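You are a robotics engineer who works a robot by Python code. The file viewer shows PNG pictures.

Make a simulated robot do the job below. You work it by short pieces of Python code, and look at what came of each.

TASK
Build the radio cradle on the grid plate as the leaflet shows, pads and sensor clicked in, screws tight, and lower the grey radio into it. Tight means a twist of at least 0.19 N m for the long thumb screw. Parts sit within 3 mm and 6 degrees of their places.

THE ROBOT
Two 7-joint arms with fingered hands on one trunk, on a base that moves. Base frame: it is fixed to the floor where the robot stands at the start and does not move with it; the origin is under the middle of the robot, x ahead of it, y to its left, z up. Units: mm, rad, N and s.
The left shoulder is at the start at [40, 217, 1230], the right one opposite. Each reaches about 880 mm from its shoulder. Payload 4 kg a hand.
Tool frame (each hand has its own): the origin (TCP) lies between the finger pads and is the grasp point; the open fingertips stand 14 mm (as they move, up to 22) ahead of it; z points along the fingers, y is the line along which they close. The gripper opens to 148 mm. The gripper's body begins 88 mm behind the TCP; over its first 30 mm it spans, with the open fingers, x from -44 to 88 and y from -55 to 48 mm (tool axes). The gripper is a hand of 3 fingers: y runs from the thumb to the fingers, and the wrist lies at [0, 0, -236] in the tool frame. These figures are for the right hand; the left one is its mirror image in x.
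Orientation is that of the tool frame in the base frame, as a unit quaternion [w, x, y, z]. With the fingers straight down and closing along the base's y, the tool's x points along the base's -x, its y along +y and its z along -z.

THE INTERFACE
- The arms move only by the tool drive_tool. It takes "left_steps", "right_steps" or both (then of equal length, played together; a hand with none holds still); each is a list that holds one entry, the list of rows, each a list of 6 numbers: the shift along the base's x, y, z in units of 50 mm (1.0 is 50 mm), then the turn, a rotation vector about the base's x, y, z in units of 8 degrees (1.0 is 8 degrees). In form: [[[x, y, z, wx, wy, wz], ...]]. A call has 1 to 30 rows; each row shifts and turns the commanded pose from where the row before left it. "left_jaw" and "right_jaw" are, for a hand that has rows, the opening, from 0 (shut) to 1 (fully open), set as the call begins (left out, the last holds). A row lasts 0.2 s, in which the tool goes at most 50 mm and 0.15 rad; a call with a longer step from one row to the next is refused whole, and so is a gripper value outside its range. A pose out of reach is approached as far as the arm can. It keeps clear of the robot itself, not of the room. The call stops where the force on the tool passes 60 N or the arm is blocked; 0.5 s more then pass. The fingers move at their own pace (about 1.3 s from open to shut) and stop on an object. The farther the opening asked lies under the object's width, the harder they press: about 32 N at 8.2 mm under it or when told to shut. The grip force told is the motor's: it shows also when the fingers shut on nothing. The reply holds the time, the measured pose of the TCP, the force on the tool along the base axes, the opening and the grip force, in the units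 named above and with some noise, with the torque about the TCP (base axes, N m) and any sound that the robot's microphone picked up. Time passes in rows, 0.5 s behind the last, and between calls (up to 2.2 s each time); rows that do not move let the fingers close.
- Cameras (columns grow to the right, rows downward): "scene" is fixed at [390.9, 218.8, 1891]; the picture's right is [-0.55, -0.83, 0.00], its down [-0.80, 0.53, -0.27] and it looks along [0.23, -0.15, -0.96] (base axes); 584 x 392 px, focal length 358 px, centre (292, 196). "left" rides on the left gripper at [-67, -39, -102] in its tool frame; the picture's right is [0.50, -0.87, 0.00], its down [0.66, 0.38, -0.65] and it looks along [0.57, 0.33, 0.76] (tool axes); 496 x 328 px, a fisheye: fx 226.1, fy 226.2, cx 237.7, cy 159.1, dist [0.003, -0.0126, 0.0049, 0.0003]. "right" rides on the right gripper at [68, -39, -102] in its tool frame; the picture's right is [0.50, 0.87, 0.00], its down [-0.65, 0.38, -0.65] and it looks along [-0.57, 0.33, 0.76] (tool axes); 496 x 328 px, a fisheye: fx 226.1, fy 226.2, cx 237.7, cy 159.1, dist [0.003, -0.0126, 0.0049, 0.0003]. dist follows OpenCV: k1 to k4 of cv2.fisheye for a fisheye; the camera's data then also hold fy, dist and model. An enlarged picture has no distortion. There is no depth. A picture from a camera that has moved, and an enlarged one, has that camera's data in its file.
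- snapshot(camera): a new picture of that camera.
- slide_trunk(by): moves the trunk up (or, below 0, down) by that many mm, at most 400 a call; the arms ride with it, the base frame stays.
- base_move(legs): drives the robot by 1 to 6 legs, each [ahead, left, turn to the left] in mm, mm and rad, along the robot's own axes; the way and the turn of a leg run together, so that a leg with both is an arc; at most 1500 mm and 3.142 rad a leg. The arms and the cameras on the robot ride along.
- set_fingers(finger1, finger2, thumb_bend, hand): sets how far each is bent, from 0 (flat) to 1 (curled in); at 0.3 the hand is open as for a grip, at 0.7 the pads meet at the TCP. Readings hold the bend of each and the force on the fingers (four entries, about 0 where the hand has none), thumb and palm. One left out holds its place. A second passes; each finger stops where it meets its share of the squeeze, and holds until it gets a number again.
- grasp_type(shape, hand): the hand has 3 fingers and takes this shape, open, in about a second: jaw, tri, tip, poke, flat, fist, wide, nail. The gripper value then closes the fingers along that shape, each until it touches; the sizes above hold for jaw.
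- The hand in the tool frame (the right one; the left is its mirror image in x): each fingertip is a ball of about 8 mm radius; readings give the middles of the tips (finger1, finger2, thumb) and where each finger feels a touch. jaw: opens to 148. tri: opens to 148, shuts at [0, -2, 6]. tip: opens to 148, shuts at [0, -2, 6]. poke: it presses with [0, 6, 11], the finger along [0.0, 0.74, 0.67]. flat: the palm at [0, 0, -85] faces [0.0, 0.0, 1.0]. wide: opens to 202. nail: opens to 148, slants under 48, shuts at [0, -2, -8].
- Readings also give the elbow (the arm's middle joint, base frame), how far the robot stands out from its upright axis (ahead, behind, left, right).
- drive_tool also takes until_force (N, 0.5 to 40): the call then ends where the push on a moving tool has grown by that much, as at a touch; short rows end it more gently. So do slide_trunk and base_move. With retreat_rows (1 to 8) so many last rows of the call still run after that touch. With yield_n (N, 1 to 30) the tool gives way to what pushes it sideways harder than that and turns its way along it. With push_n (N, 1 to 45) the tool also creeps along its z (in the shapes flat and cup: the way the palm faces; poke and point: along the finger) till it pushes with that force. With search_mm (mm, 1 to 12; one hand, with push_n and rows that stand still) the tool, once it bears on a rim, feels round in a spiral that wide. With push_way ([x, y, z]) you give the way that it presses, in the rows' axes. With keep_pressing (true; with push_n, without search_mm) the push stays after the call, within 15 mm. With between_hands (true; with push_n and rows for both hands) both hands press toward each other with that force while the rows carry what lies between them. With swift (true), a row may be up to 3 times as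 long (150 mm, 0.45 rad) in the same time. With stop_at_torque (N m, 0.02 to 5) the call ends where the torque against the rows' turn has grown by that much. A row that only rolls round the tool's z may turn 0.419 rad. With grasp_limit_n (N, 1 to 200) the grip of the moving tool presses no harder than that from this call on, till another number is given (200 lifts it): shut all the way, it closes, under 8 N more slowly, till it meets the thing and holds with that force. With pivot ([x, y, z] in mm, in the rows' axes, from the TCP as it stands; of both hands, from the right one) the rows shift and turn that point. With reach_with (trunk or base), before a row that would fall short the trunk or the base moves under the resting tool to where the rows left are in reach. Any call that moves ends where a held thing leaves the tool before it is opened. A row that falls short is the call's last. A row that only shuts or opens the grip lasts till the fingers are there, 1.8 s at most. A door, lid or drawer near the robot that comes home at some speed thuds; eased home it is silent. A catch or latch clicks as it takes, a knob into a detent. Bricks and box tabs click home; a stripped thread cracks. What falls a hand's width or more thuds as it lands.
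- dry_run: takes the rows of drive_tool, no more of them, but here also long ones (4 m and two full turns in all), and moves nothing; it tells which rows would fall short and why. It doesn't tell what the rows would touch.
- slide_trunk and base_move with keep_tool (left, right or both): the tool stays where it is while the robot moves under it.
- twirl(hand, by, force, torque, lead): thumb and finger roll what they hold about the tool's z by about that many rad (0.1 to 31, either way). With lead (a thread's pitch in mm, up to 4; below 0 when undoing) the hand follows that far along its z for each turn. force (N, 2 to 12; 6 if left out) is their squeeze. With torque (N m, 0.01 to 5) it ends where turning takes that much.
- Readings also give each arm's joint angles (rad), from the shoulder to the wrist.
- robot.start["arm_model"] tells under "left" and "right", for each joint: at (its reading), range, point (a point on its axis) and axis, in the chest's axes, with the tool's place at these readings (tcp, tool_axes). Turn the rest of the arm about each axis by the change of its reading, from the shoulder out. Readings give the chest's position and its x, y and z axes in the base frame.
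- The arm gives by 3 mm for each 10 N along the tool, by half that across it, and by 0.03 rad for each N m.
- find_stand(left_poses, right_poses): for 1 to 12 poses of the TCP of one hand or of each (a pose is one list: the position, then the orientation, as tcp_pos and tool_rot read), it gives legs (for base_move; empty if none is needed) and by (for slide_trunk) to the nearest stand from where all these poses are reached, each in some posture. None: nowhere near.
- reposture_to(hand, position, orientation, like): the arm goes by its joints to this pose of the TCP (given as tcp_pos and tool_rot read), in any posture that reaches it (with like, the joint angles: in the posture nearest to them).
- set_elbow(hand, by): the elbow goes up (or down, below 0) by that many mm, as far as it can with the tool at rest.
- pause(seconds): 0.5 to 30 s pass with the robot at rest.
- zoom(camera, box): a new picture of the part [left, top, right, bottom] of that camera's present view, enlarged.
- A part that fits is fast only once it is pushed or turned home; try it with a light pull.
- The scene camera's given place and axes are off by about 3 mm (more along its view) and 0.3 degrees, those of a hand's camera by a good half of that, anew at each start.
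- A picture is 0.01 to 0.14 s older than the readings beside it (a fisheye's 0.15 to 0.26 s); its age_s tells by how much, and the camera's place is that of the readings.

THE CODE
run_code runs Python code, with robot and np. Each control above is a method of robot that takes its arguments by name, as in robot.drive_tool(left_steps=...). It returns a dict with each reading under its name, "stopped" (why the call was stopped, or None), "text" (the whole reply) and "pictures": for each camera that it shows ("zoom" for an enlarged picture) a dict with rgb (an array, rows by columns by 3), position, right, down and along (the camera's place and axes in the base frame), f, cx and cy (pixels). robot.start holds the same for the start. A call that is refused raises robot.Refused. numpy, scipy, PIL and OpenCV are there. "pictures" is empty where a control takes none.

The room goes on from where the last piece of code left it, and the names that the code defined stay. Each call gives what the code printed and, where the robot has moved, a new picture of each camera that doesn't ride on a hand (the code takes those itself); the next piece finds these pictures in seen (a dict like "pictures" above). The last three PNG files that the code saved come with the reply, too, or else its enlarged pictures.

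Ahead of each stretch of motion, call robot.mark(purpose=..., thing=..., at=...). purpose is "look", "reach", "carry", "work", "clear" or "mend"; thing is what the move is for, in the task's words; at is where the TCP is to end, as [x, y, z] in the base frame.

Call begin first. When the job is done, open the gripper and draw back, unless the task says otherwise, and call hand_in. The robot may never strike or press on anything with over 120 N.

Request:
begin()

```text
The code runs in /workdir/runs/start0.
clock: 0.0
left_tcp_pos: [474.6, 443.7, 1111.2]
left_tool_rot: [-0.002, 0.001, 1.0, -0.001]
left_force: [0.3, 0.3, -0.2]
left_torque: [-0.02, 0.02, 0.01]
left_width: 148.0
left_gripper_force: 0.0
left_shape: jaw
left_bend: [0.3, 0.3, 0.3]
left_finger forces: [0.1, 0.1, 0.1, 0.1, 0.0, 0.1]
left_fingertips: [[-71.2, 40.7, 6.1], [70.7, 41.0, 5.9], [-0.3, -82.4, 5.9]]
left_joint angles: [1.737, -0.187, 1.412, 1.576, -0.965, -2.189, 0.92]
left_elbow: [398.6, 179.3, 1293.4]
right_tcp_pos: [382.5, -20.4, 1133.2]
right_tool_rot: [0.0, 0.0, 1.0, 0.001]
right_force: [0.3, 0.4, -0.1]
right_torque: [-0.02, 0.04, 0.0]
right_width: 147.8
right_gripper_force: 0.0
right_shape: jaw
right_bend: [0.3, 0.3, 0.3]
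right_finger forces: [0.0, 0.1, 0.0, 0.0, 0.1, 0.1]
right_fingertips: [[71.3, 41.0, 5.9], [-71.0, 40.8, 6.8], [0.5, -82.3, 6.2]]
right_joint angles: [1.758, 0.284, -1.311, 1.96, -2.084, 2.236, 2.503]
right_elbow: [391.2, -291.8, 1302.3]
trunk travel left (down, up): [-400.0, 106.0]
robot x, y, heading: [1.6, -0.7, -0.003]
stands out: [570.0, 276.0, 504.0, 352.0]
chest position: [7.3, 1.3, 1229.6]
chest axes: [[1.0, 0.0, -0.0049], [0.0, 1.0, -0.0005], [0.0049, 0.0005, 1.0]]
at 0 s; pictures: scene
```

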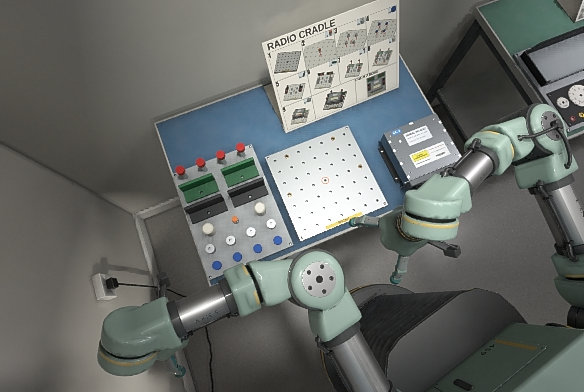

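```python
from PIL import Image
import os
def save(p, name, scale=1):
    im = Image.fromarray(p['rgb'])
    if scale!=1: im = im.resize((int(im.width*scale), int(im.height*scale)), Image.LANCZOS)
    im.save(name); return name
print(robot.start.keys())
r=robot.zoom(camera='scene', box=[255,0,410,135]); p=r['pictures']['zoom']; print(p['rgb'].shape, {k:v for k,v in p.items() if k!='rgb'}); save(p,'leaf.png')
r=robot.zoom(camera='scene', box=[160,135,310,285]); p=r['pictures']['zoom']; save(p,'tray.png')
r=robot.zoom(camera='scene', box=[255,105,470,255]); p=r['pictures']['zoom']; save(p,'plate.png')
print(robot.start['arm_model'])
```

```text
dict_keys(['stopped', 'text', 'clock', 'left_tcp_pos', 'left_tool_rot', 'left_force', 'left_torque', 'left_width', 'left_gripper_force', 'left_shape', 'left_bend', 'left_finger forces', 'left_fingertips', 'left_joint angles', 'left_elbow', 'right_tcp_pos', 'right_tool_rot', 'right_force', 'right_torque', 'right_width', 'right_gripper_force', 'right_shape', 'right_bend', 'right_finger forces', 'right_fingertips', 'right_joint angles', 'right_elbow', 'trunk travel left (down, up)', 'robot x, y, heading', 'stands out', 'chest position', 'chest axes', 'pictures', 'arm_model'])
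(392, 584, 3) {'position': array([ 390.9,  218.8, 1891. ]), 'right': array([-0.5505, -0.8348,  0.    ]), 'down': array([-0.8029,  0.5294, -0.274 ]), 'along': array([ 0.2287, -0.1508, -0.9617]), 'f': 1038.1, 'cx': 174.4, 'cy': 569.1, 'age_s': 0.026}
{'left': {'at': [1.73643, -0.18692, 1.41162, 1.57673, -0.96447, -2.18812, 0.92066], 'range': [[-1.15192, 2.96706], [-0.40143, 2.56563], [-2.56563, 2.56563], [0.03491, 2.51327], [-2.86234, 2.86234], [-2.86234, 2.86234], [-3.00197, 3.00197]], 'point': [[34.0, 145.7, 1.1], [34.0, 215.9, 1.1], [140.1, 195.5, 19.4], [392.3, 177.1, 67.6], [434.6, 258.0, 89.3], [462.6, 441.5, 124.6], [463.0, 441.6, 69.6]], 'axis': [[0.0, -1.0, -0.0005], [-0.1698, -0.0005, 0.9855], [-0.9683, 0.186, -0.1667], [-0.1967, -0.1562, 0.9679], [-0.1482, -0.9711, -0.1869], [0.5185, -0.691, 0.5036], [-0.0088, -0.0017, 1.0]], 'slides': [False, False, False, False, False, False, False], 'tcp': [464.6, 441.9, -111.1], 'tool_axes': [[-1.0, 0.0018, -0.0088], [0.0018, 1.0, 0.0017], [0.0088, 0.0017, -1.0]]}, 'right': {'at': [1.75755, 0.28379, -1.31074, 1.96088, -2.08322, 2.23629, 2.50245], 'range': [[-1.15192, 2.96706], [-0.40143, 2.56563], [-2.56563, 2.56563], [0.03491, 2.51327], [-2.86234, 2.86234], [-2.86234, 2.86234], [-3.00197, 3.00197]], 'point': [[34.0, -147.1, 0.9], [34.0, -217.2, 0.9], [137.2, -247.9, 20.9], [384.7, -291.7, 76.8], [399.3, -203.1, 104.2], [369.5, -21.0, 144.3], [370.0, -20.9, 89.3]], 'axis': [[0.0, -1.0, -0.0005], [0.1905, 0.0005, -0.9817], [0.9424, -0.2802, 0.1827], [-0.2548, -0.2473, 0.9348], [-0.1579, 0.9644, 0.2121], [-0.6908, 0.5168, -0.5057], [0.0085, 0.0007, -1.0]], 'slides': [False, False, False, False, False, False, False], 'tcp': [371.5, -20.8, -91.4], 'tool_axes': [[-1.0, -0.0001, -0.0086], [-0.0001, 1.0, 0.0007], [0.0085, 0.0007, -1.0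]]}}
at 0 s; pictures: leaf.png, tray.png, plate.png
```

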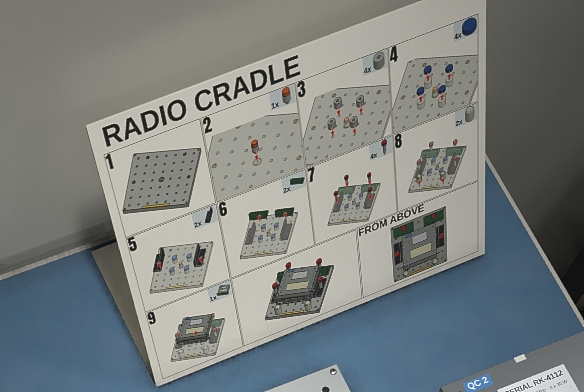

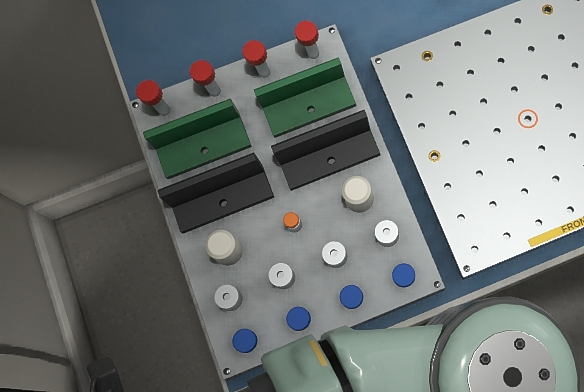

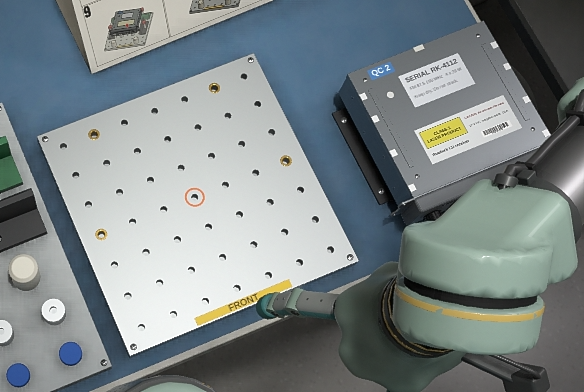

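```python
def zoom(cam, box, name=None, scale=1):
    p=robot.zoom(camera=cam, box=[int(b) for b in box])['pictures']['zoom']
    if name: save(p,name,scale)
    return p
p=zoom('scene',[262,25,340,77],'l1.png',2); print(p['f'])
p=zoom('scene',[325,0,403,52+8],'l2.png',2)
p=zoom('scene',[265,65,352,130],'l3.png',2)
```

```text
2676.8
at 0 s; pictures: l1.png, l2.png, l3.png
```

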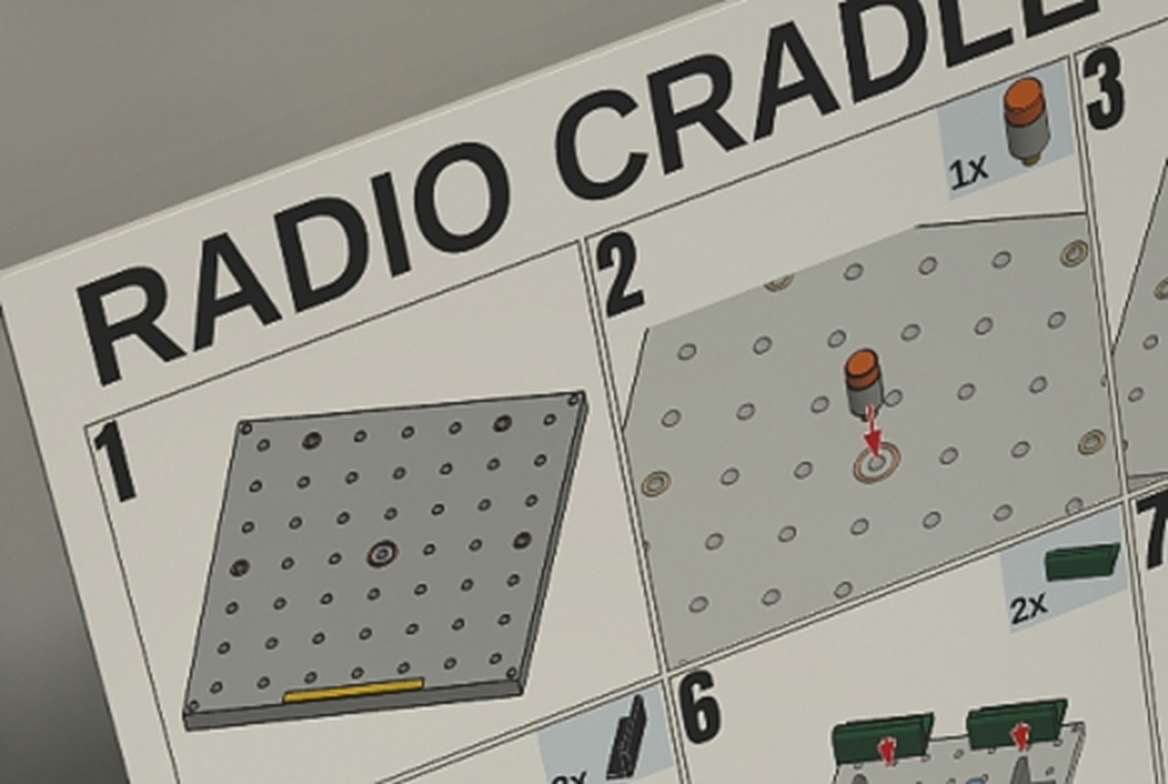

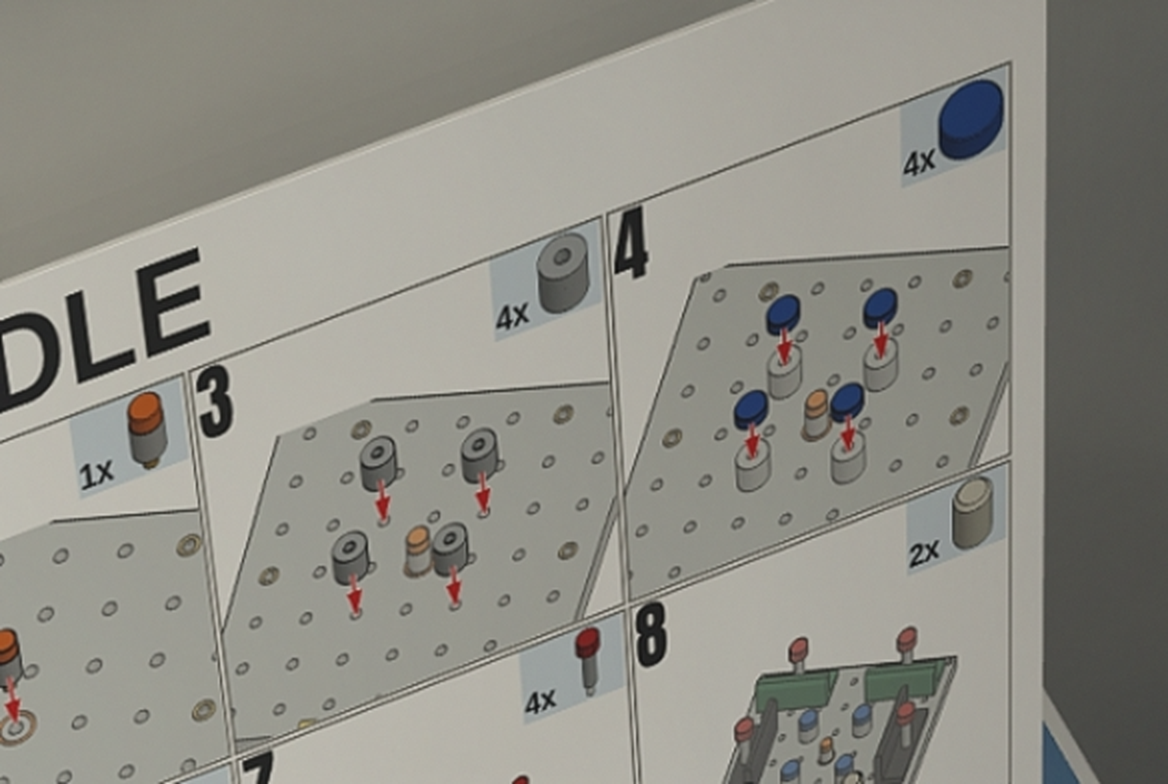

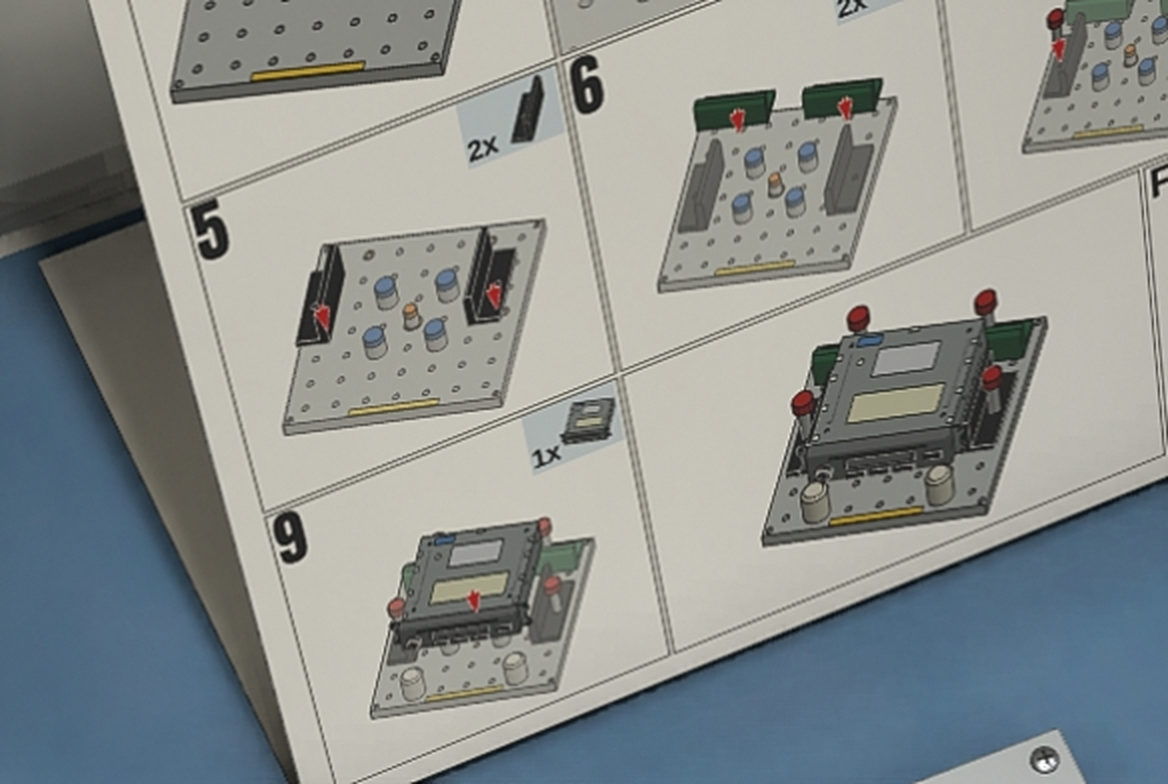

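```python
p=zoom('scene',[335,42,402,87],'l1.png',2); print(p['f'])
p=zoom('scene',[345,66,402,104],'l2.png',2)
p=zoom('scene',[280,65,337,103],'l3.png',2)
```

```text
3114.4
at 0 s; pictures: l1.png, l2.png, l3.png
```

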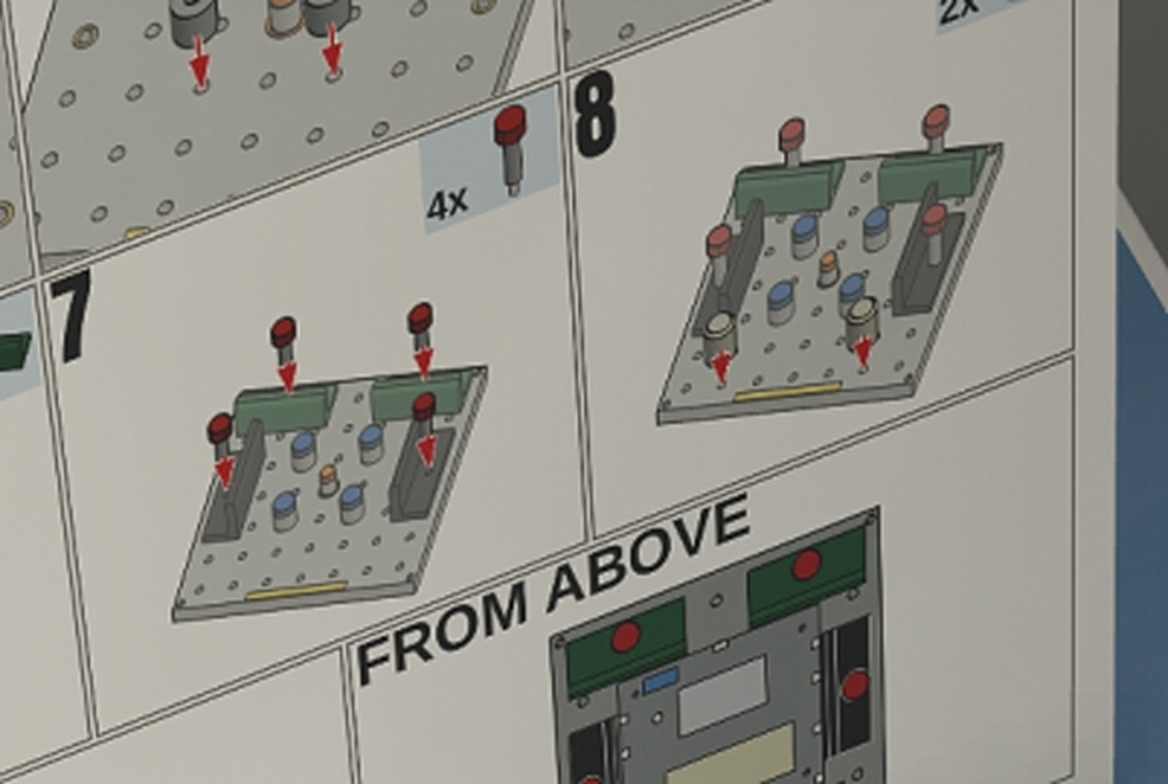

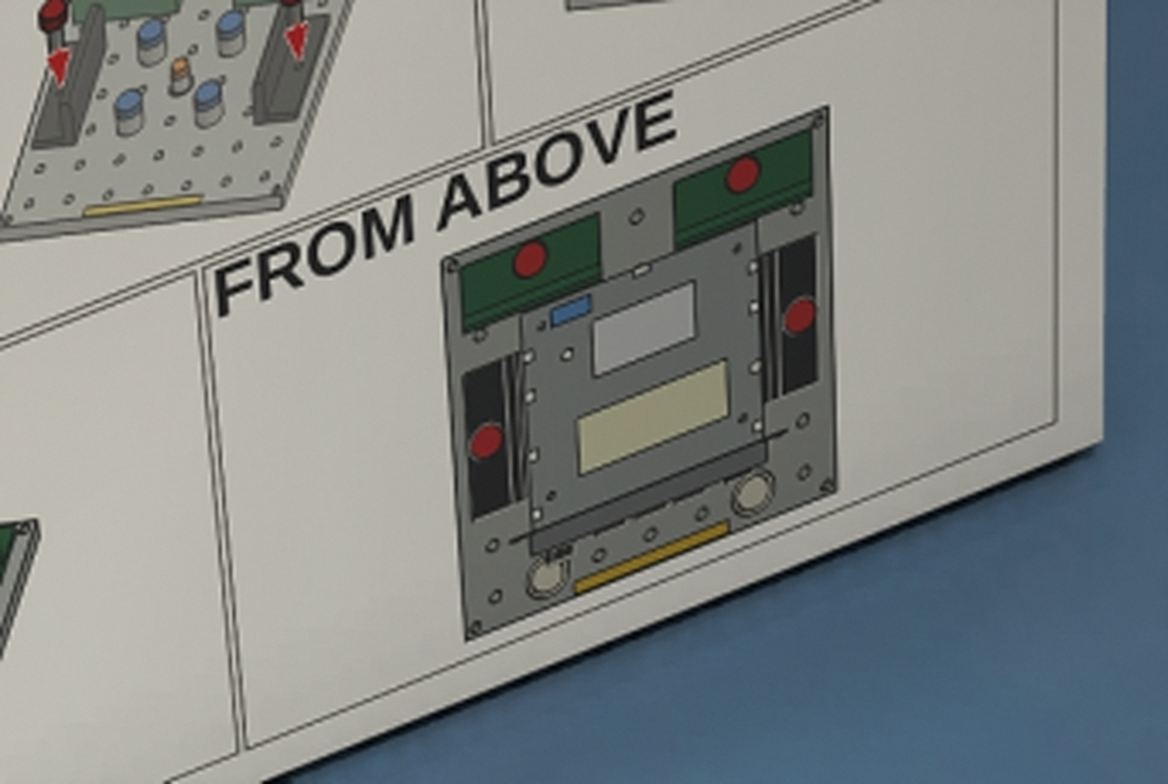

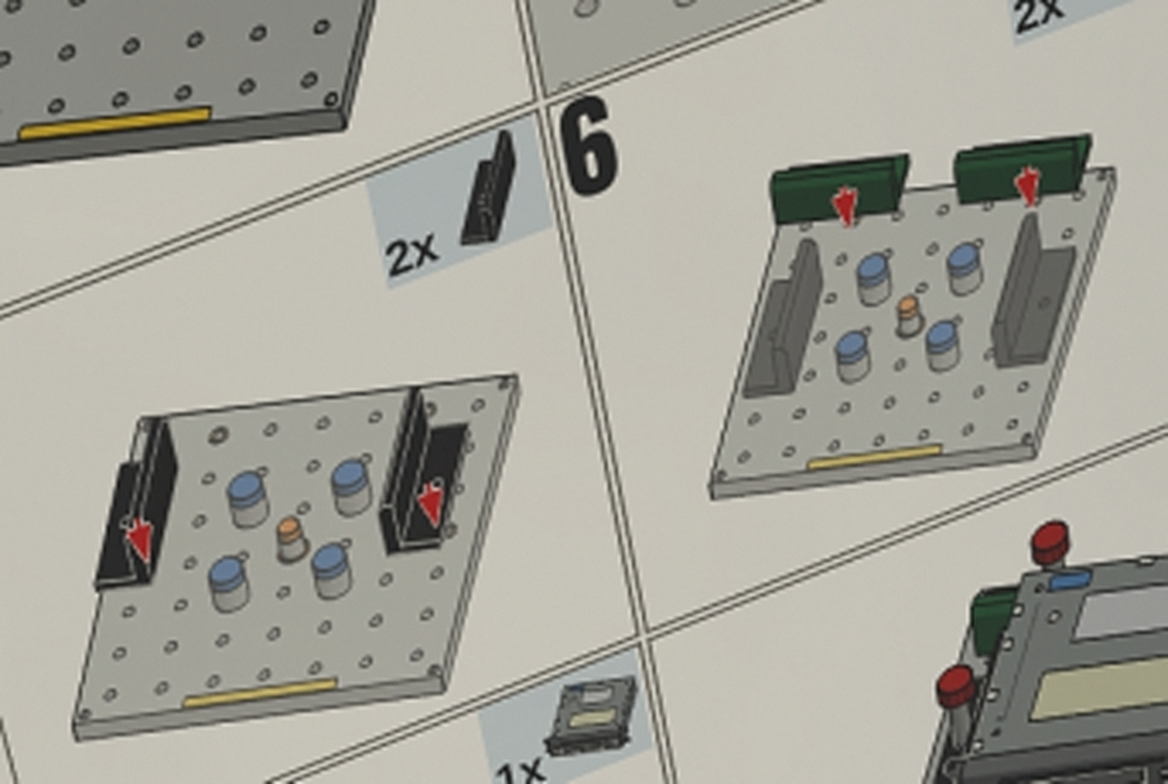

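```python
L0=robot.snapshot(camera='left')['pictures']['left']; R0=robot.snapshot(camera='right')['pictures']['right']
save(L0,'a.png',2); save(R0,'b.png',2)
for p in (L0,R0): print({k:v for k,v in p.items() if k!='rgb'})
S0=robot.start['pictures']['scene']; print({k:v for k,v in S0.items() if k!='rgb'})
```

```text
{'position': array([ 543.4,  402.8, 1213.5]), 'right': array([-0.5005, -0.8657, -0.0015]), 'down': array([-0.6552,  0.3778,  0.6543]), 'along': array([-0.5659,  0.3284, -0.7563]), 'f': 226.1, 'cx': 237.7, 'cy': 159.1, 'fy': 226.2, 'dist': array([ 0.003 , -0.0126,  0.0049,  0.0003]), 'model': 'fisheye', 'age_s': 0.229}
{'position': array([ 314.2,  -59.1, 1235.1]), 'right': array([-0.5003,  0.8659,  0.0017]), 'down': array([0.6559, 0.3777, 0.6536]), 'along': array([ 0.5653,  0.3282, -0.7569]), 'f': 226.1, 'cx': 237.7, 'cy': 159.1, 'fy': 226.2, 'dist': array([ 0.003 , -0.0126,  0.0049,  0.0003]), 'model': 'fisheye', 'age_s': 0.233}
{'position': array([ 390.9,  218.8, 1891. ]), 'right': array([-0.5505, -0.8348,  0.    ]), 'down': array([-0.8029,  0.5294, -0.274 ]), 'along': array([ 0.2287, -0.1508, -0.9617]), 'f': 357.5, 'cx': 292.0, 'cy': 196.0, 'age_s': 0.026}
at 0 s; pictures: a.png, b.png
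```

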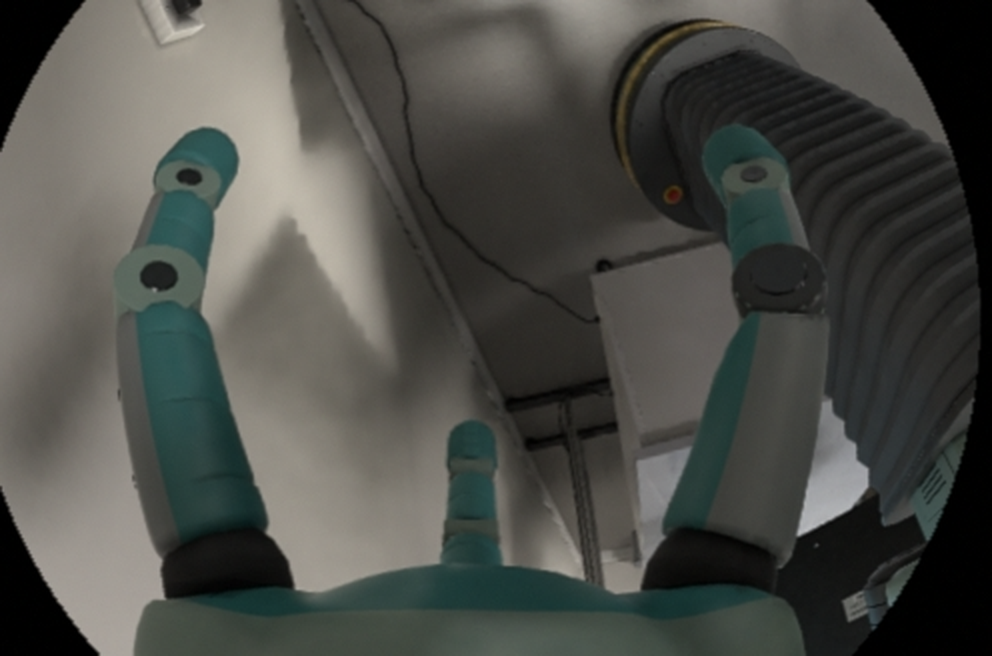

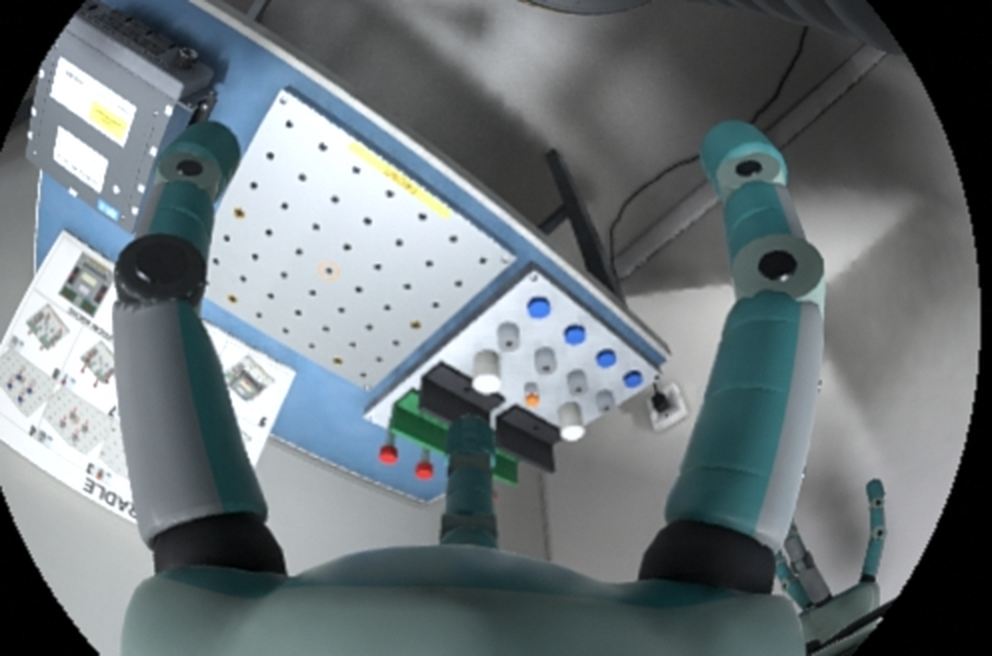

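```python
import cv2
from scipy.spatial.transform import Rotation as Rot
from scipy.optimize import least_squares
np.set_printoptions(precision=2, suppress=True, linewidth=160)
def ray(p,u,v):
    fy=p.get('fy',p['f'])
    x=(u-p['cx'])/p['f']; y=(v-p['cy'])/fy
    if p.get('model')=='fisheye':
        k=p['dist']; td=np.hypot(x,y); t=td
        for _ in range(20): t=td/(1+k[0]*t**2+k[1]*t**4+k[2]*t**6+k[3]*t**8)
        s=np.sin(t)/max(td,1e-9); d=np.array([x*s,y*s,np.cos(t)])
    else: d=np.array([x,y,1.])
    d=d[0]*p['right']+d[1]*p['down']+d[2]*p['along']
    return np.array(p['position'],float), d/np.linalg.norm(d)
def proj(p,X):
    X=np.asarray(X,float)-p['position']
    x,y,z=X@p['right'],X@p['down'],X@p['along']
    fy=p.get('fy',p['f'])
    if p.get('model')=='fisheye':
        k=p['dist']; r=np.hypot(x,y); t=np.arctan2(r,z); td=t*(1+k[0]*t**2+k[1]*t**4+k[2]*t**6+k[3]*t**8)
        return np.stack([p['cx']+p['f']*td*x/r, p['cy']+fy*td*y/r],-1)
    return np.stack([p['cx']+p['f']*x/z, p['cy']+fy*y/z],-1)
def onz(p,u,v,z):
    o,d=ray(p,u,v); return o+d*(z-o[2])/d[2]
def tri(*obs):
    A=np.zeros((3,3)); b=np.zeros(3); rs=[ray(*o) for o in obs]
    for o,d in rs:
        M=np.eye(3)-np.outer(d,d); A+=M; b+=M@o
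    X=np.linalg.solve(A,b)
    return X, [float(np.linalg.norm(np.cross(X-o,d))) for o,d in rs]
RZp=zoom('right',[90,35,270,205],'a.png',2)
RZt=zoom('right',[175,125,345,255],'b.png',2)
RZr=zoom('right',[10,0,130,125],'c.png',2)
print({k:v for k,v in RZp.items() if k!='rgb'}, RZp['rgb'].shape)
```

```text
{'position': array([ 314.2,  -59.1, 1235.1]), 'right': array([-0.5 ,  0.87,  0.  ]), 'down': array([0.66, 0.38, 0.65]), 'along': array([ 0.57,  0.33, -0.76]), 'f': 476.4, 'cx': 419.5, 'cy': 366.5, 'age_s': 0.233} (496, 496, 3)
at 0 s; pictures: a.png, b.png, c.png
```

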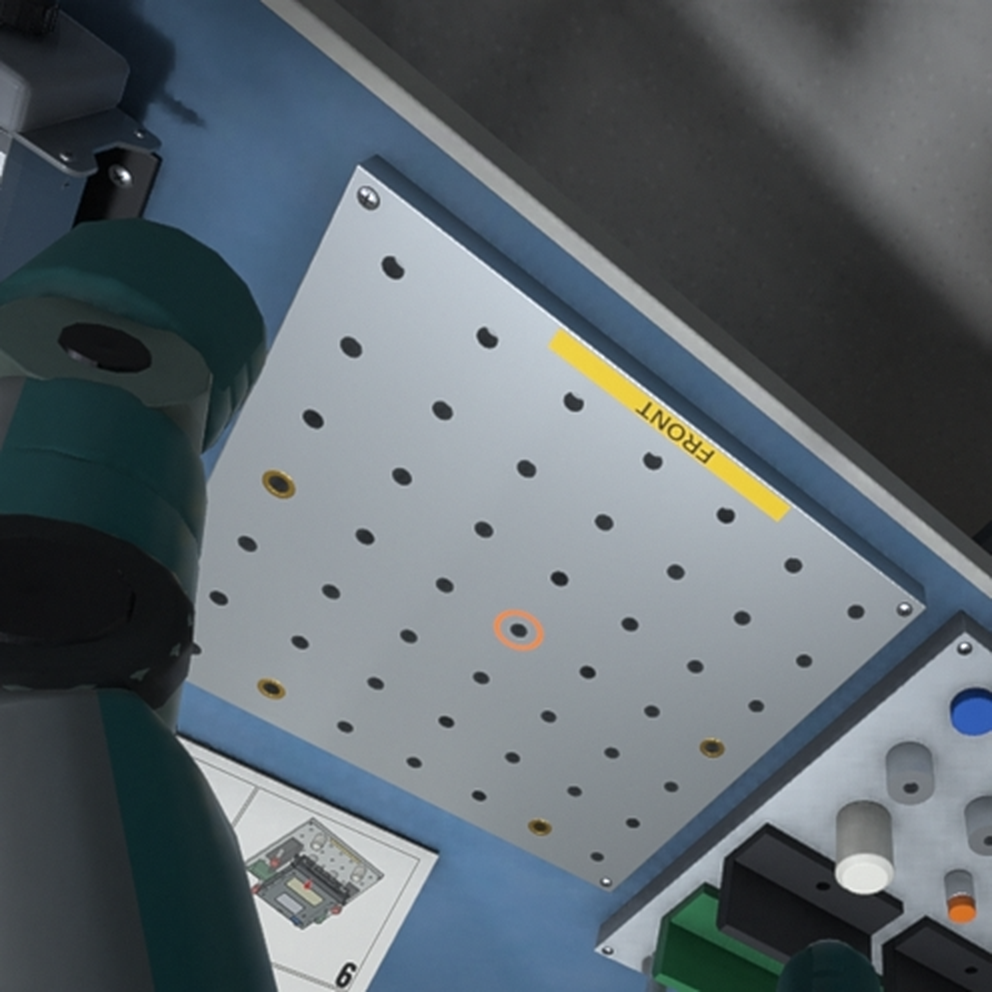

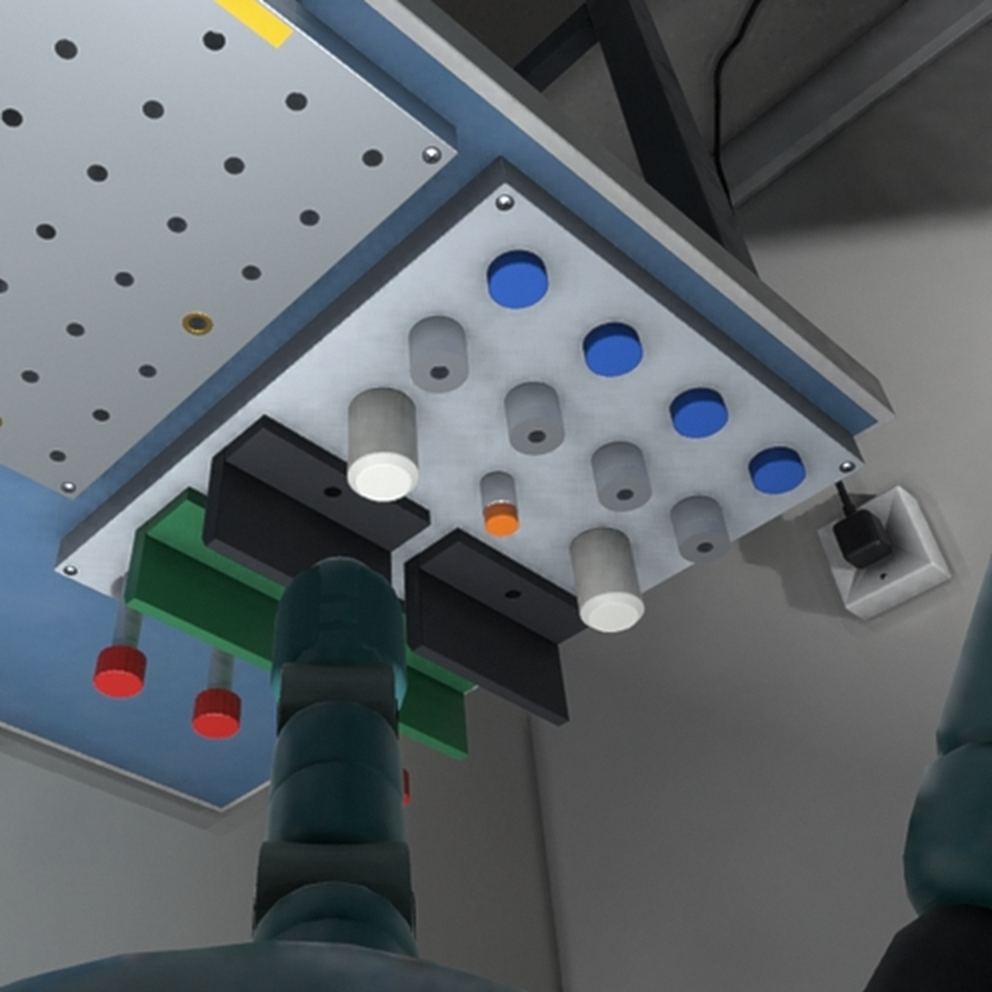

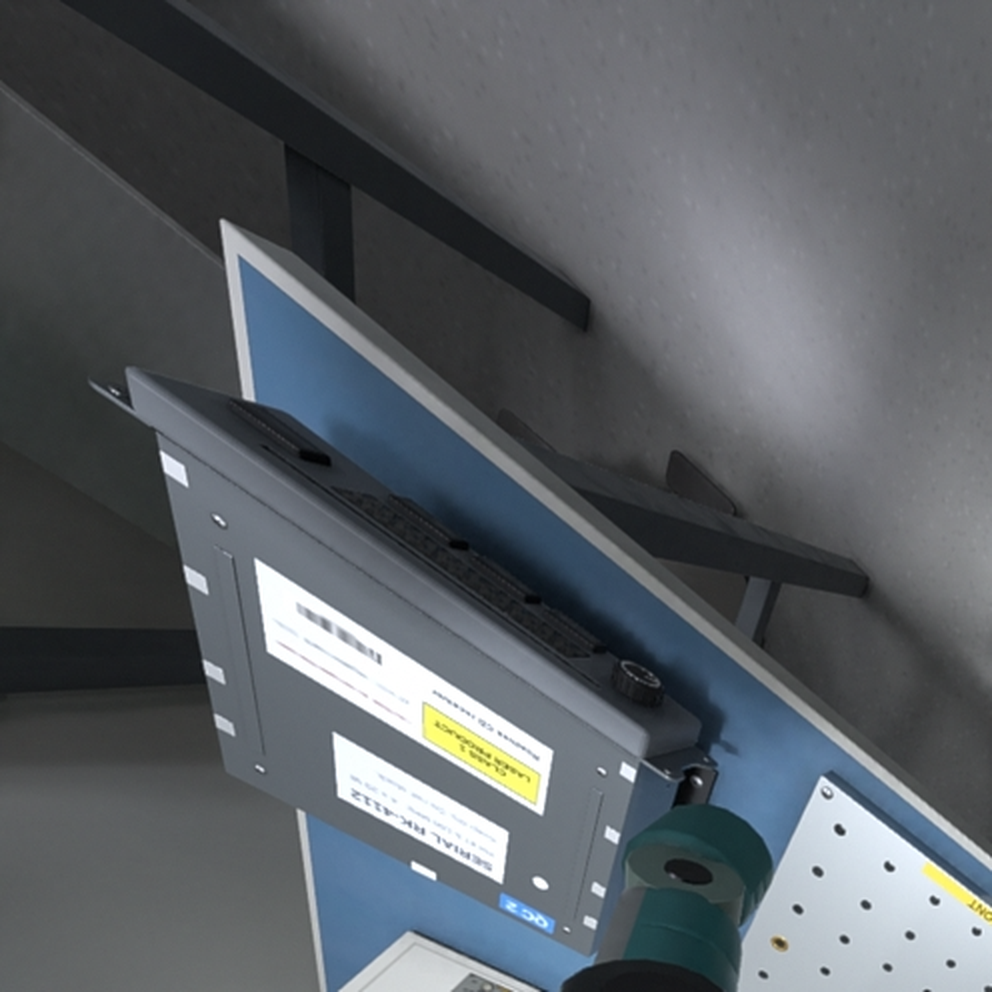

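```python
SZp=zoom('scene',[260,115,400,250],'a.png',2)
SZt=zoom('scene',[165,135,300,285],'b.png',2)
print(SZp['rgb'].shape,SZp['f'],SZt['rgb'].shape,SZt['f'])
from scipy import ndimage as ndi
def blobs(p, thr=0.6, amin=6, amax=400, k=21):
    g=p['rgb'].astype(float).mean(2)
    bg=cv2.medianBlur(g.astype(np.uint8),k).astype(float)
    m=g<thr*bg
    lab,n=ndi.label(m); out=[]
    for i in range(1,n+1):
        mm=lab==i; a=mm.sum()
        if amin<=a<=amax:
            md=ndi.binary_dilation(mm,iterations=1)
            w=np.clip(1-g/np.maximum(bg,1),0,0.6)*md
            ys,xs=np.nonzero(md); ww=w[ys,xs]
            out.append(((xs*ww).sum()/ww.sum(),(ys*ww).sum()/ww.sum(),a))
    return np.array(out)
X,e=tri((RZp,519/2-.25,630/2-.25),(S0,326,180)); print(X,e)
```

```text
(392, 584, 3) 1038.1 (392, 584, 3) 934.3
[624.54 -60.75 846.67] [0.3087615787917573, 0.30876157879167276]
at 0 s; pictures: a.png, b.png
```

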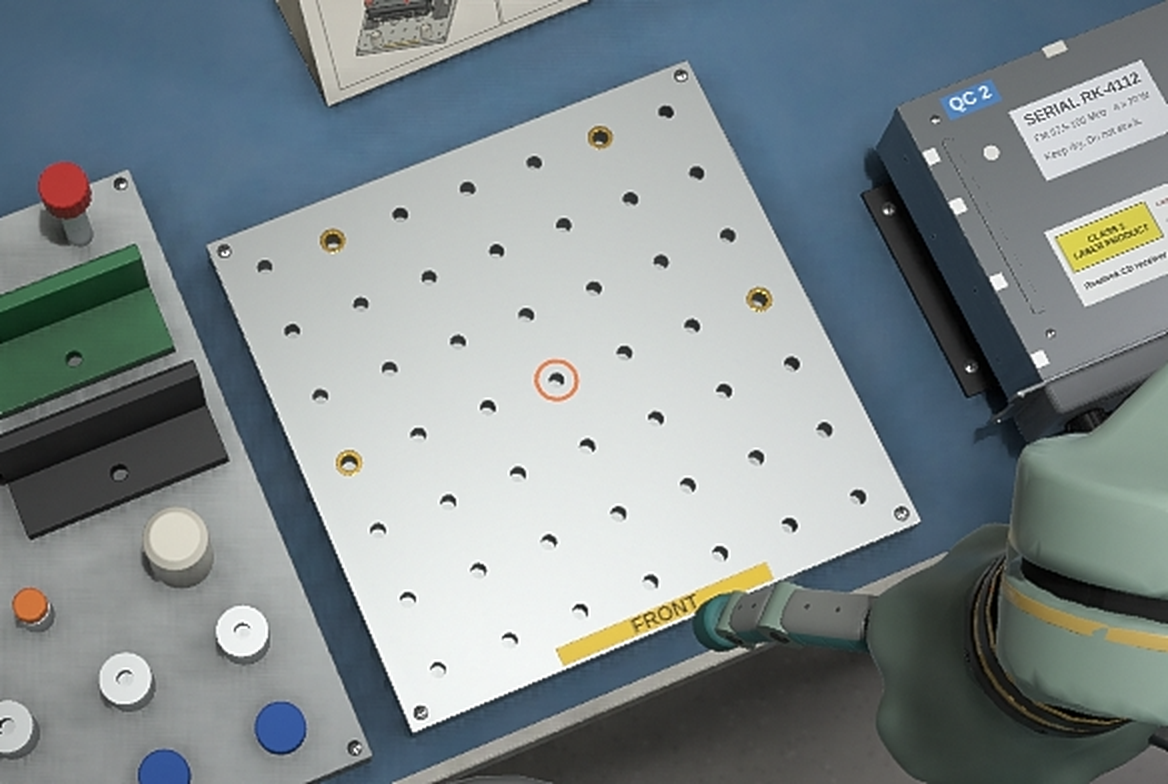

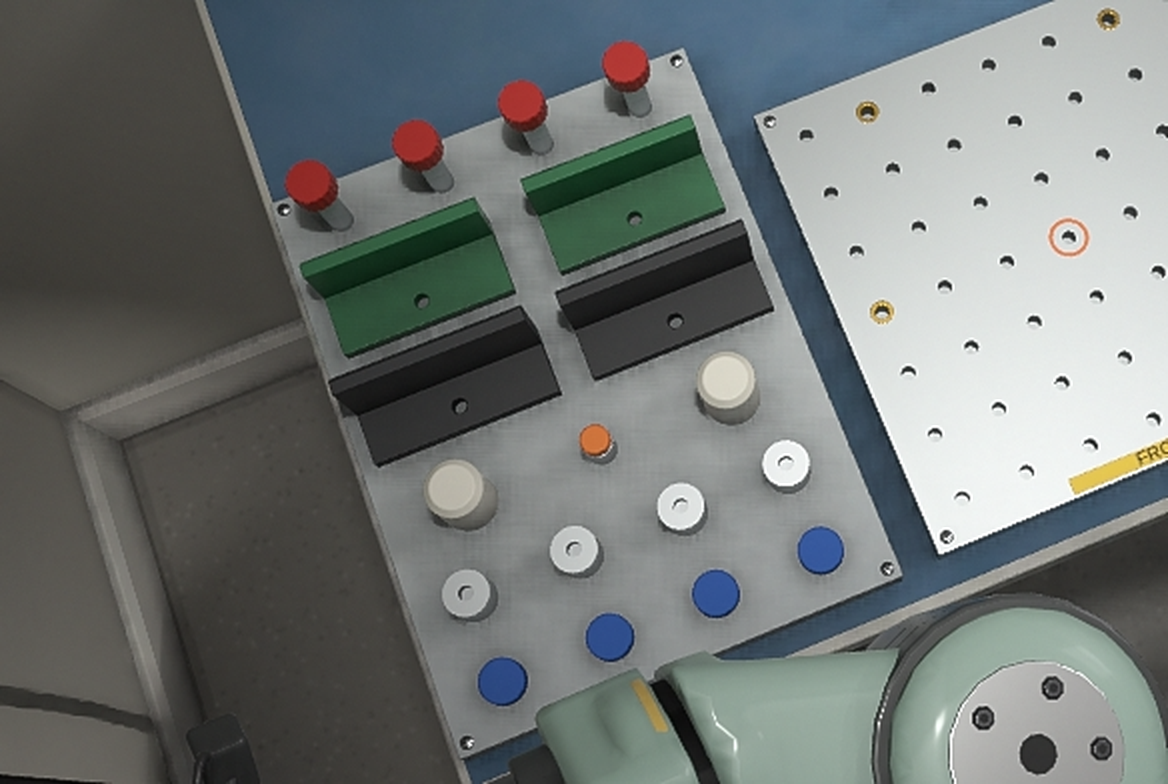

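```python
bR=blobs(RZp); bR[:,:2]+=.5
bS=blobs(SZp,thr=0.65); bS[:,:2]+=.5
def grid(par,ij):
    cx,cy,cz,yaw,pitch=par
    ij=np.atleast_2d(ij).astype(float)
    ev=np.array([np.cos(yaw),np.sin(yaw),0]); eu=np.array([np.sin(yaw),-np.cos(yaw),0])
    return np.array([cx,cy,cz])+pitch*(ij[:,:1]*eu+ij[:,1:2]*ev)
IJ=np.array([(i,j) for i in range(-3,4) for j in range(-3,4)])
for nm,a,b in [('c',(519,630),(556,380)),('(3,0)',(279,484),(759,299)),('(-3,0)',(712,747),(349,462)),('(2,3)',(271,688),(600,137)),('(-2,3)',(540,827),(333,240))]:
    print(nm,*tri((RZp,a[0]/2,a[1]/2),(SZp,b[0]/2,b[1]/2)))
```

```text
c [625.84 -59.48 844.35] [1.4342456241569768, 1.4342456241571073]
(3,0) [ 602.74 -175.69  845.19] [0.7010206037040821, 0.7010206037040454]
(-3,0) [649.29  56.73 842.99] [1.854969881642748, 1.8549698816425684]
(2,3) [ 728.12 -160.47  842.43] [1.0761926525819174, 1.0761926525819174]
(-2,3) [758.4   -4.75 842.95] [1.5869789908469158, 1.5869789908468785]
at 0 s; pictures: none, as the robot has not moved
```

```python
par0=[625.8,-59.5,844,np.radians(-11.3),39.6]
def match(p,b,par,tol=5):
    uv=proj(p,grid(par,IJ)); out=[]
    for ij,q in zip(IJ,uv):
        d=np.hypot(*(b[:,:2]-q).T); k=d.argmin()
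        if d[k]<tol: out.append((*ij,*b[k,:2]))
    return np.array(out)
mR=match(RZp,bR,par0); mS=match(SZp,bS,par0); print(len(mR),len(mS))
def fitgrid(p,m,pitch=40.):
    f=lambda x:(proj(p,grid([*x,pitch],m[:,:2]))-m[:,2:]).ravel()
    s=least_squares(f,par0[:4],loss='soft_l1',f_scale=.5); return s.x, np.sqrt(np.mean(s.fun**2))
for p,m in((RZp,mR),(SZp,mS)):
    x,e=fitgrid(p,m); print(x[:3],np.degrees(x[3]),e)
f=lambda x:np.r_[(proj(RZp,grid(x,mR[:,:2]))-mR[:,2:]).ravel(),(proj(SZp,grid(x,mS[:,:2]))-mS[:,2:]).ravel()]
s=least_squares(f,par0); print(s.x,np.degrees(s.x[3]),np.sqrt(np.mean(s.fun**2)))
pts={'pad1':((518,283),(821,550)),'pad2':((613,353),(716,593)),'pad3':((700,416),(610,637)),'pad4':((778,474),(502,681)),
'sp1':((440,372),(786,462)),'sp2':((537,436),(680,505)),'sp3':((625,494),(574,548)),'sp4':((705,547),(466,593)),
'post1':((383,479),(726,377)),'post2':((612,613),(453,487)),'sens':((502,523),(595,439)),
'blk1':((333,492),(675,321)),'blk2':((513,594),(460,406)),'scr1':((119,682),(626,64)),'scr2':((216,724),(522,103)),
'trayFR':((505,202),(887,568)),'trayFL':((847,466),(467,743)),'trayBR':((70,570),(676,61))}
for k,(a,b) in pts.items(): print(k,*tri((RZt,a[0]/2,a[1]/2),(SZt,b[0]/2,b[1]/2)))
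```

```text
49 49
[631.85 -60.77 838.37] -11.168845245605082 0.3115514762532275
[627.56 -61.48 835.53] -10.829405510257528 0.37032232198808557
[626.1  -59.98 844.79  -0.19  39.49] -10.979636796643863 0.8495153813231119
pad1 [550.5  162.83 853.44] [2.544432128696089, 2.5444321286959113]
pad2 [562.84 224.33 852.76] [2.8332422285257013, 2.8332422285259993]
pad3 [574.62 285.94 852.64] [2.944370564036412, 2.9443705640366584]
pad4 [586.94 347.61 852.64] [3.178447065385949, 3.1784470653858325]
sp1 [599.71 153.41 869.21] [2.08665717288658, 2.086657172886684]
sp2 [612.1  215.2  868.48] [2.472755621496264, 2.4727556214962156]
sp3 [623.95 276.4  868.73] [2.6119539402475205, 2.611953940247534]
sp4 [635.66 338.02 868.88] [3.1764964452551903, 3.1764964452551157]
post1 [654.29 156.56 888.43] [2.019882209589912, 2.0198822095897913]
post2 [684.86 312.96 887.71] [2.945269953778914, 2.9452699537787717]
sens [669.2  235.09 871.67] [2.5916684722119916, 2.591668472211936]
blk1 [707.78 160.96 855.03] [2.6005559777565033, 2.6005559777565947]
blk2 [732.82 289.33 855.1 ] [3.0795195543771956, 3.0795195543771023]
scr1 [835.19 107.52 910.46] [2.536154894130407, 2.536154894130483]
scr2 [847.44 168.69 910.46] [2.8412130470464474, 2.841213047046432]
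trayFR [522.59 137.22 845.91] [2.307317539010424, 2.307317539010509]
trayFL [570.13 381.33 845.26] [3.3596117877933884, 3.359611787793158]
trayBR [850.16  73.79 843.85] [2.4626650689834935, 2.4626650689834113]
at 0 s; pictures: none, as the robot has not moved
```

```python
SZr=zoom('scene',[365,105,480,200],'a.png',2)
print('table edge', onz(S0,296,248,822), onz(S0,380,214,822), onz(S0,154,121,822), onz(S0,400,55,822))
print('foot L', onz(R0,552/2,150/2,30), onz(R0,612/2,290/2,30))
print('foot R', onz(RZr,585/2,310/2,30), onz(RZr,100/2,5/2,30))
print('table corner R', onz(RZr,222/2,220/2,822), 'L', onz(RZt,892/2,412/2,822))
print('leaflet bottom', onz(S0,285,133,822), onz(S0,399,88,822))
print('base', onz(L0,615/2,130/2,250), onz(L0,700/2,20/2,250), onz(L0,690/2,228/2,250))
print(robot.start['text'])
```

```text
table edge [503.78 130.06 822.  ] [ 448.72 -142.43  822.  ] [1111.64  290.19  822.  ] [ 865.6  -547.34  822.  ]
foot L [572.28 338.81  30.  ] [868.1  807.28  30.  ]
foot R [ 350.77 -809.92   30.  ] [  391.53 -1267.99    30.  ]
table corner R [ 379.86 -453.41  822.  ] L [547.12 395.51 822.  ]
leaflet bottom [836.76 -47.74 822.  ] [ 763.67 -463.02  822.  ]
base [145.69 276.41 250.  ] [307.54  -8.69 250.  ] [-187.82  182.59  250.  ]
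clock: 0.0
left_tcp_pos: [474.6, 443.7, 1111.2]
left_tool_rot: [-0.002, 0.001, 1.0, -0.001]
left_force: [0.3, 0.3, -0.2]
left_torque: [-0.02, 0.02, 0.01]
left_width: 148.0
left_gripper_force: 0.0
left_shape: jaw
left_bend: [0.3, 0.3, 0.3]
left_finger forces: [0.1, 0.1, 0.1, 0.1, 0.0, 0.1]
left_fingertips: [[-71.2, 40.7, 6.1], [70.7, 41.0, 5.9], [-0.3, -82.4, 5.9]]
left_joint angles: [1.737, -0.187, 1.412, 1.576, -0.965, -2.189, 0.92]
left_elbow: [398.6, 179.3, 1293.4]
right_tcp_pos: [382.5, -20.4, 1133.2]
right_tool_rot: [0.0, 0.0, 1.0, 0.001]
right_force: [0.3, 0.4, -0.1]
right_torque: [-0.02, 0.04, 0.0]
right_width: 147.8
right_gripper_force: 0.0
right_shape: jaw
right_bend: [0.3, 0.3, 0.3]
right_finger forces: [0.0, 0.1, 0.0, 0.0, 0.1, 0.1]
right_fingertips: [[71.3, 41.0, 5.9], [-71.0, 40.8, 6.8], [0.5, -82.3, 6.2]]
right_joint angles: [1.758, 0.284, -1.311, 1.96, -2.084, 2.236, 2.503]
right_elbow: [391.2, -291.8, 1302.3]
trunk travel left (down, up): [-400.0, 106.0]
robot x, y, heading: [1.6, -0.7, -0.003]
stands out: [570.0, 276.0, 504.0, 352.0]
chest position: [7.3, 1.3, 1229.6]
chest axes: [[1.0, 0.0, -0.0049], [0.0, 1.0, -0.0005], [0.0049, 0.0005, 1.0]]
at 0 s; pictures: a.png
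```

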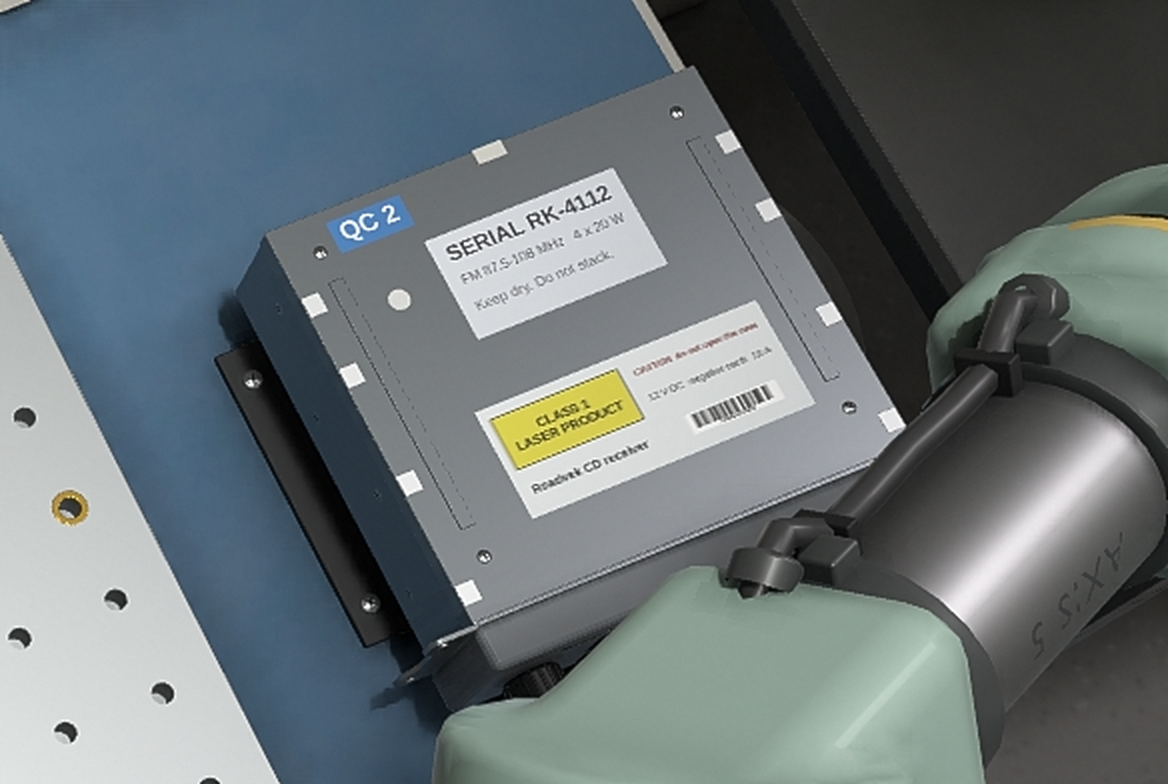

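```python
pts={'BL':((590,955),(266,232)),'BR':((226,771),(694,66)),'scrBL':((567,930),(320,252)),'scrBR':((260,769),(677,112)),'scrFL':((601,772),(484,556)),'scrFR':((219,520),(849,408)),'dot':((541,883),(399,299)),'railscr':((697,779),(370,604)),'FL':((641,760),(468,626))}
yaw0=np.radians(-11.1); EV=np.array([np.cos(yaw0),np.sin(yaw0),0]); EU=np.array([np.sin(yaw0),-np.cos(yaw0),0]); C0=np.array([626.1,-60,844.8])
def uvw(X): d=np.asarray(X)-C0; return np.array([d@EU,d@EV,d[2]])
for k,(a,b) in pts.items():
    X,e=tri((RZr,a[0]/2,a[1]/2),(SZr,b[0]/2,b[1]/2)); print(k,X,uvw(X),e[0])
for X in ([503.78,130.06,830],[379.86,-453.41,822],[547.12,395.51,822],[836.76,-47.74,822],[763.67,-463.02,822],[572.28,338.81,30],[1111.64,290.19,822],[0,0,0]): print(X,uvw(X))
# leaflet top corners
print('leaflet TL', *tri((S0,262,42),(R0,135/2,522/2)))
```

```text
BL [ 637.64 -276.47  903.9 ] [210.2  53.   59.1] 0.33009707103959185
BR [ 603.63 -449.54  905.54] [386.58  52.94  60.74] 0.534276931024741
scrBL [ 619.51 -286.51  907.64] [223.54  37.14  62.84] 0.008193230774416159
scrBR [ 592.31 -431.92  905.9 ] [371.47  38.44  61.1 ] 0.4745931638128563
scrFL [ 494.16 -260.56  911.96] [222.21 -90.86  67.16] 0.21542208204570282
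scrFR [ 467.3  -407.11  906.81] [371.19 -89.    62.01] 0.8694820647606564
dot [ 588.91 -298.53  908.2 ] [241.23   9.43  63.4 ] 0.1624340915943253
railscr [ 511.55 -253.33  828.79] [211.77 -75.19 -16.01] 0.03411359996498888
FL [ 476.84 -240.92  911.06] [ 206.27 -111.64   66.26] 0.5506547610747061
[503.78, 130.06, 830] [-162.96 -156.62  -14.8 ]
[379.86, -453.41, 822] [ 433.46 -165.89  -22.8 ]
[547.12, 395.51, 822] [-431.78 -165.2   -22.8 ]
[836.76, -47.74, 822] [-52.59 204.36 -22.8 ]
[763.67, -463.02, 822] [369.   212.59 -22.8 ]
[572.28, 338.81, 30] [-380.99 -129.59 -814.8 ]
[1111.64, 290.19, 822] [-437.12  409.04  -22.8 ]
[0, 0, 0] [  61.66 -625.94 -844.8 ]
leaflet TL [1003.12 -151.32 1059.84] [63.10511064483571, 63.105110644835655]
at 0 s; pictures: none, as the robot has not moved
```

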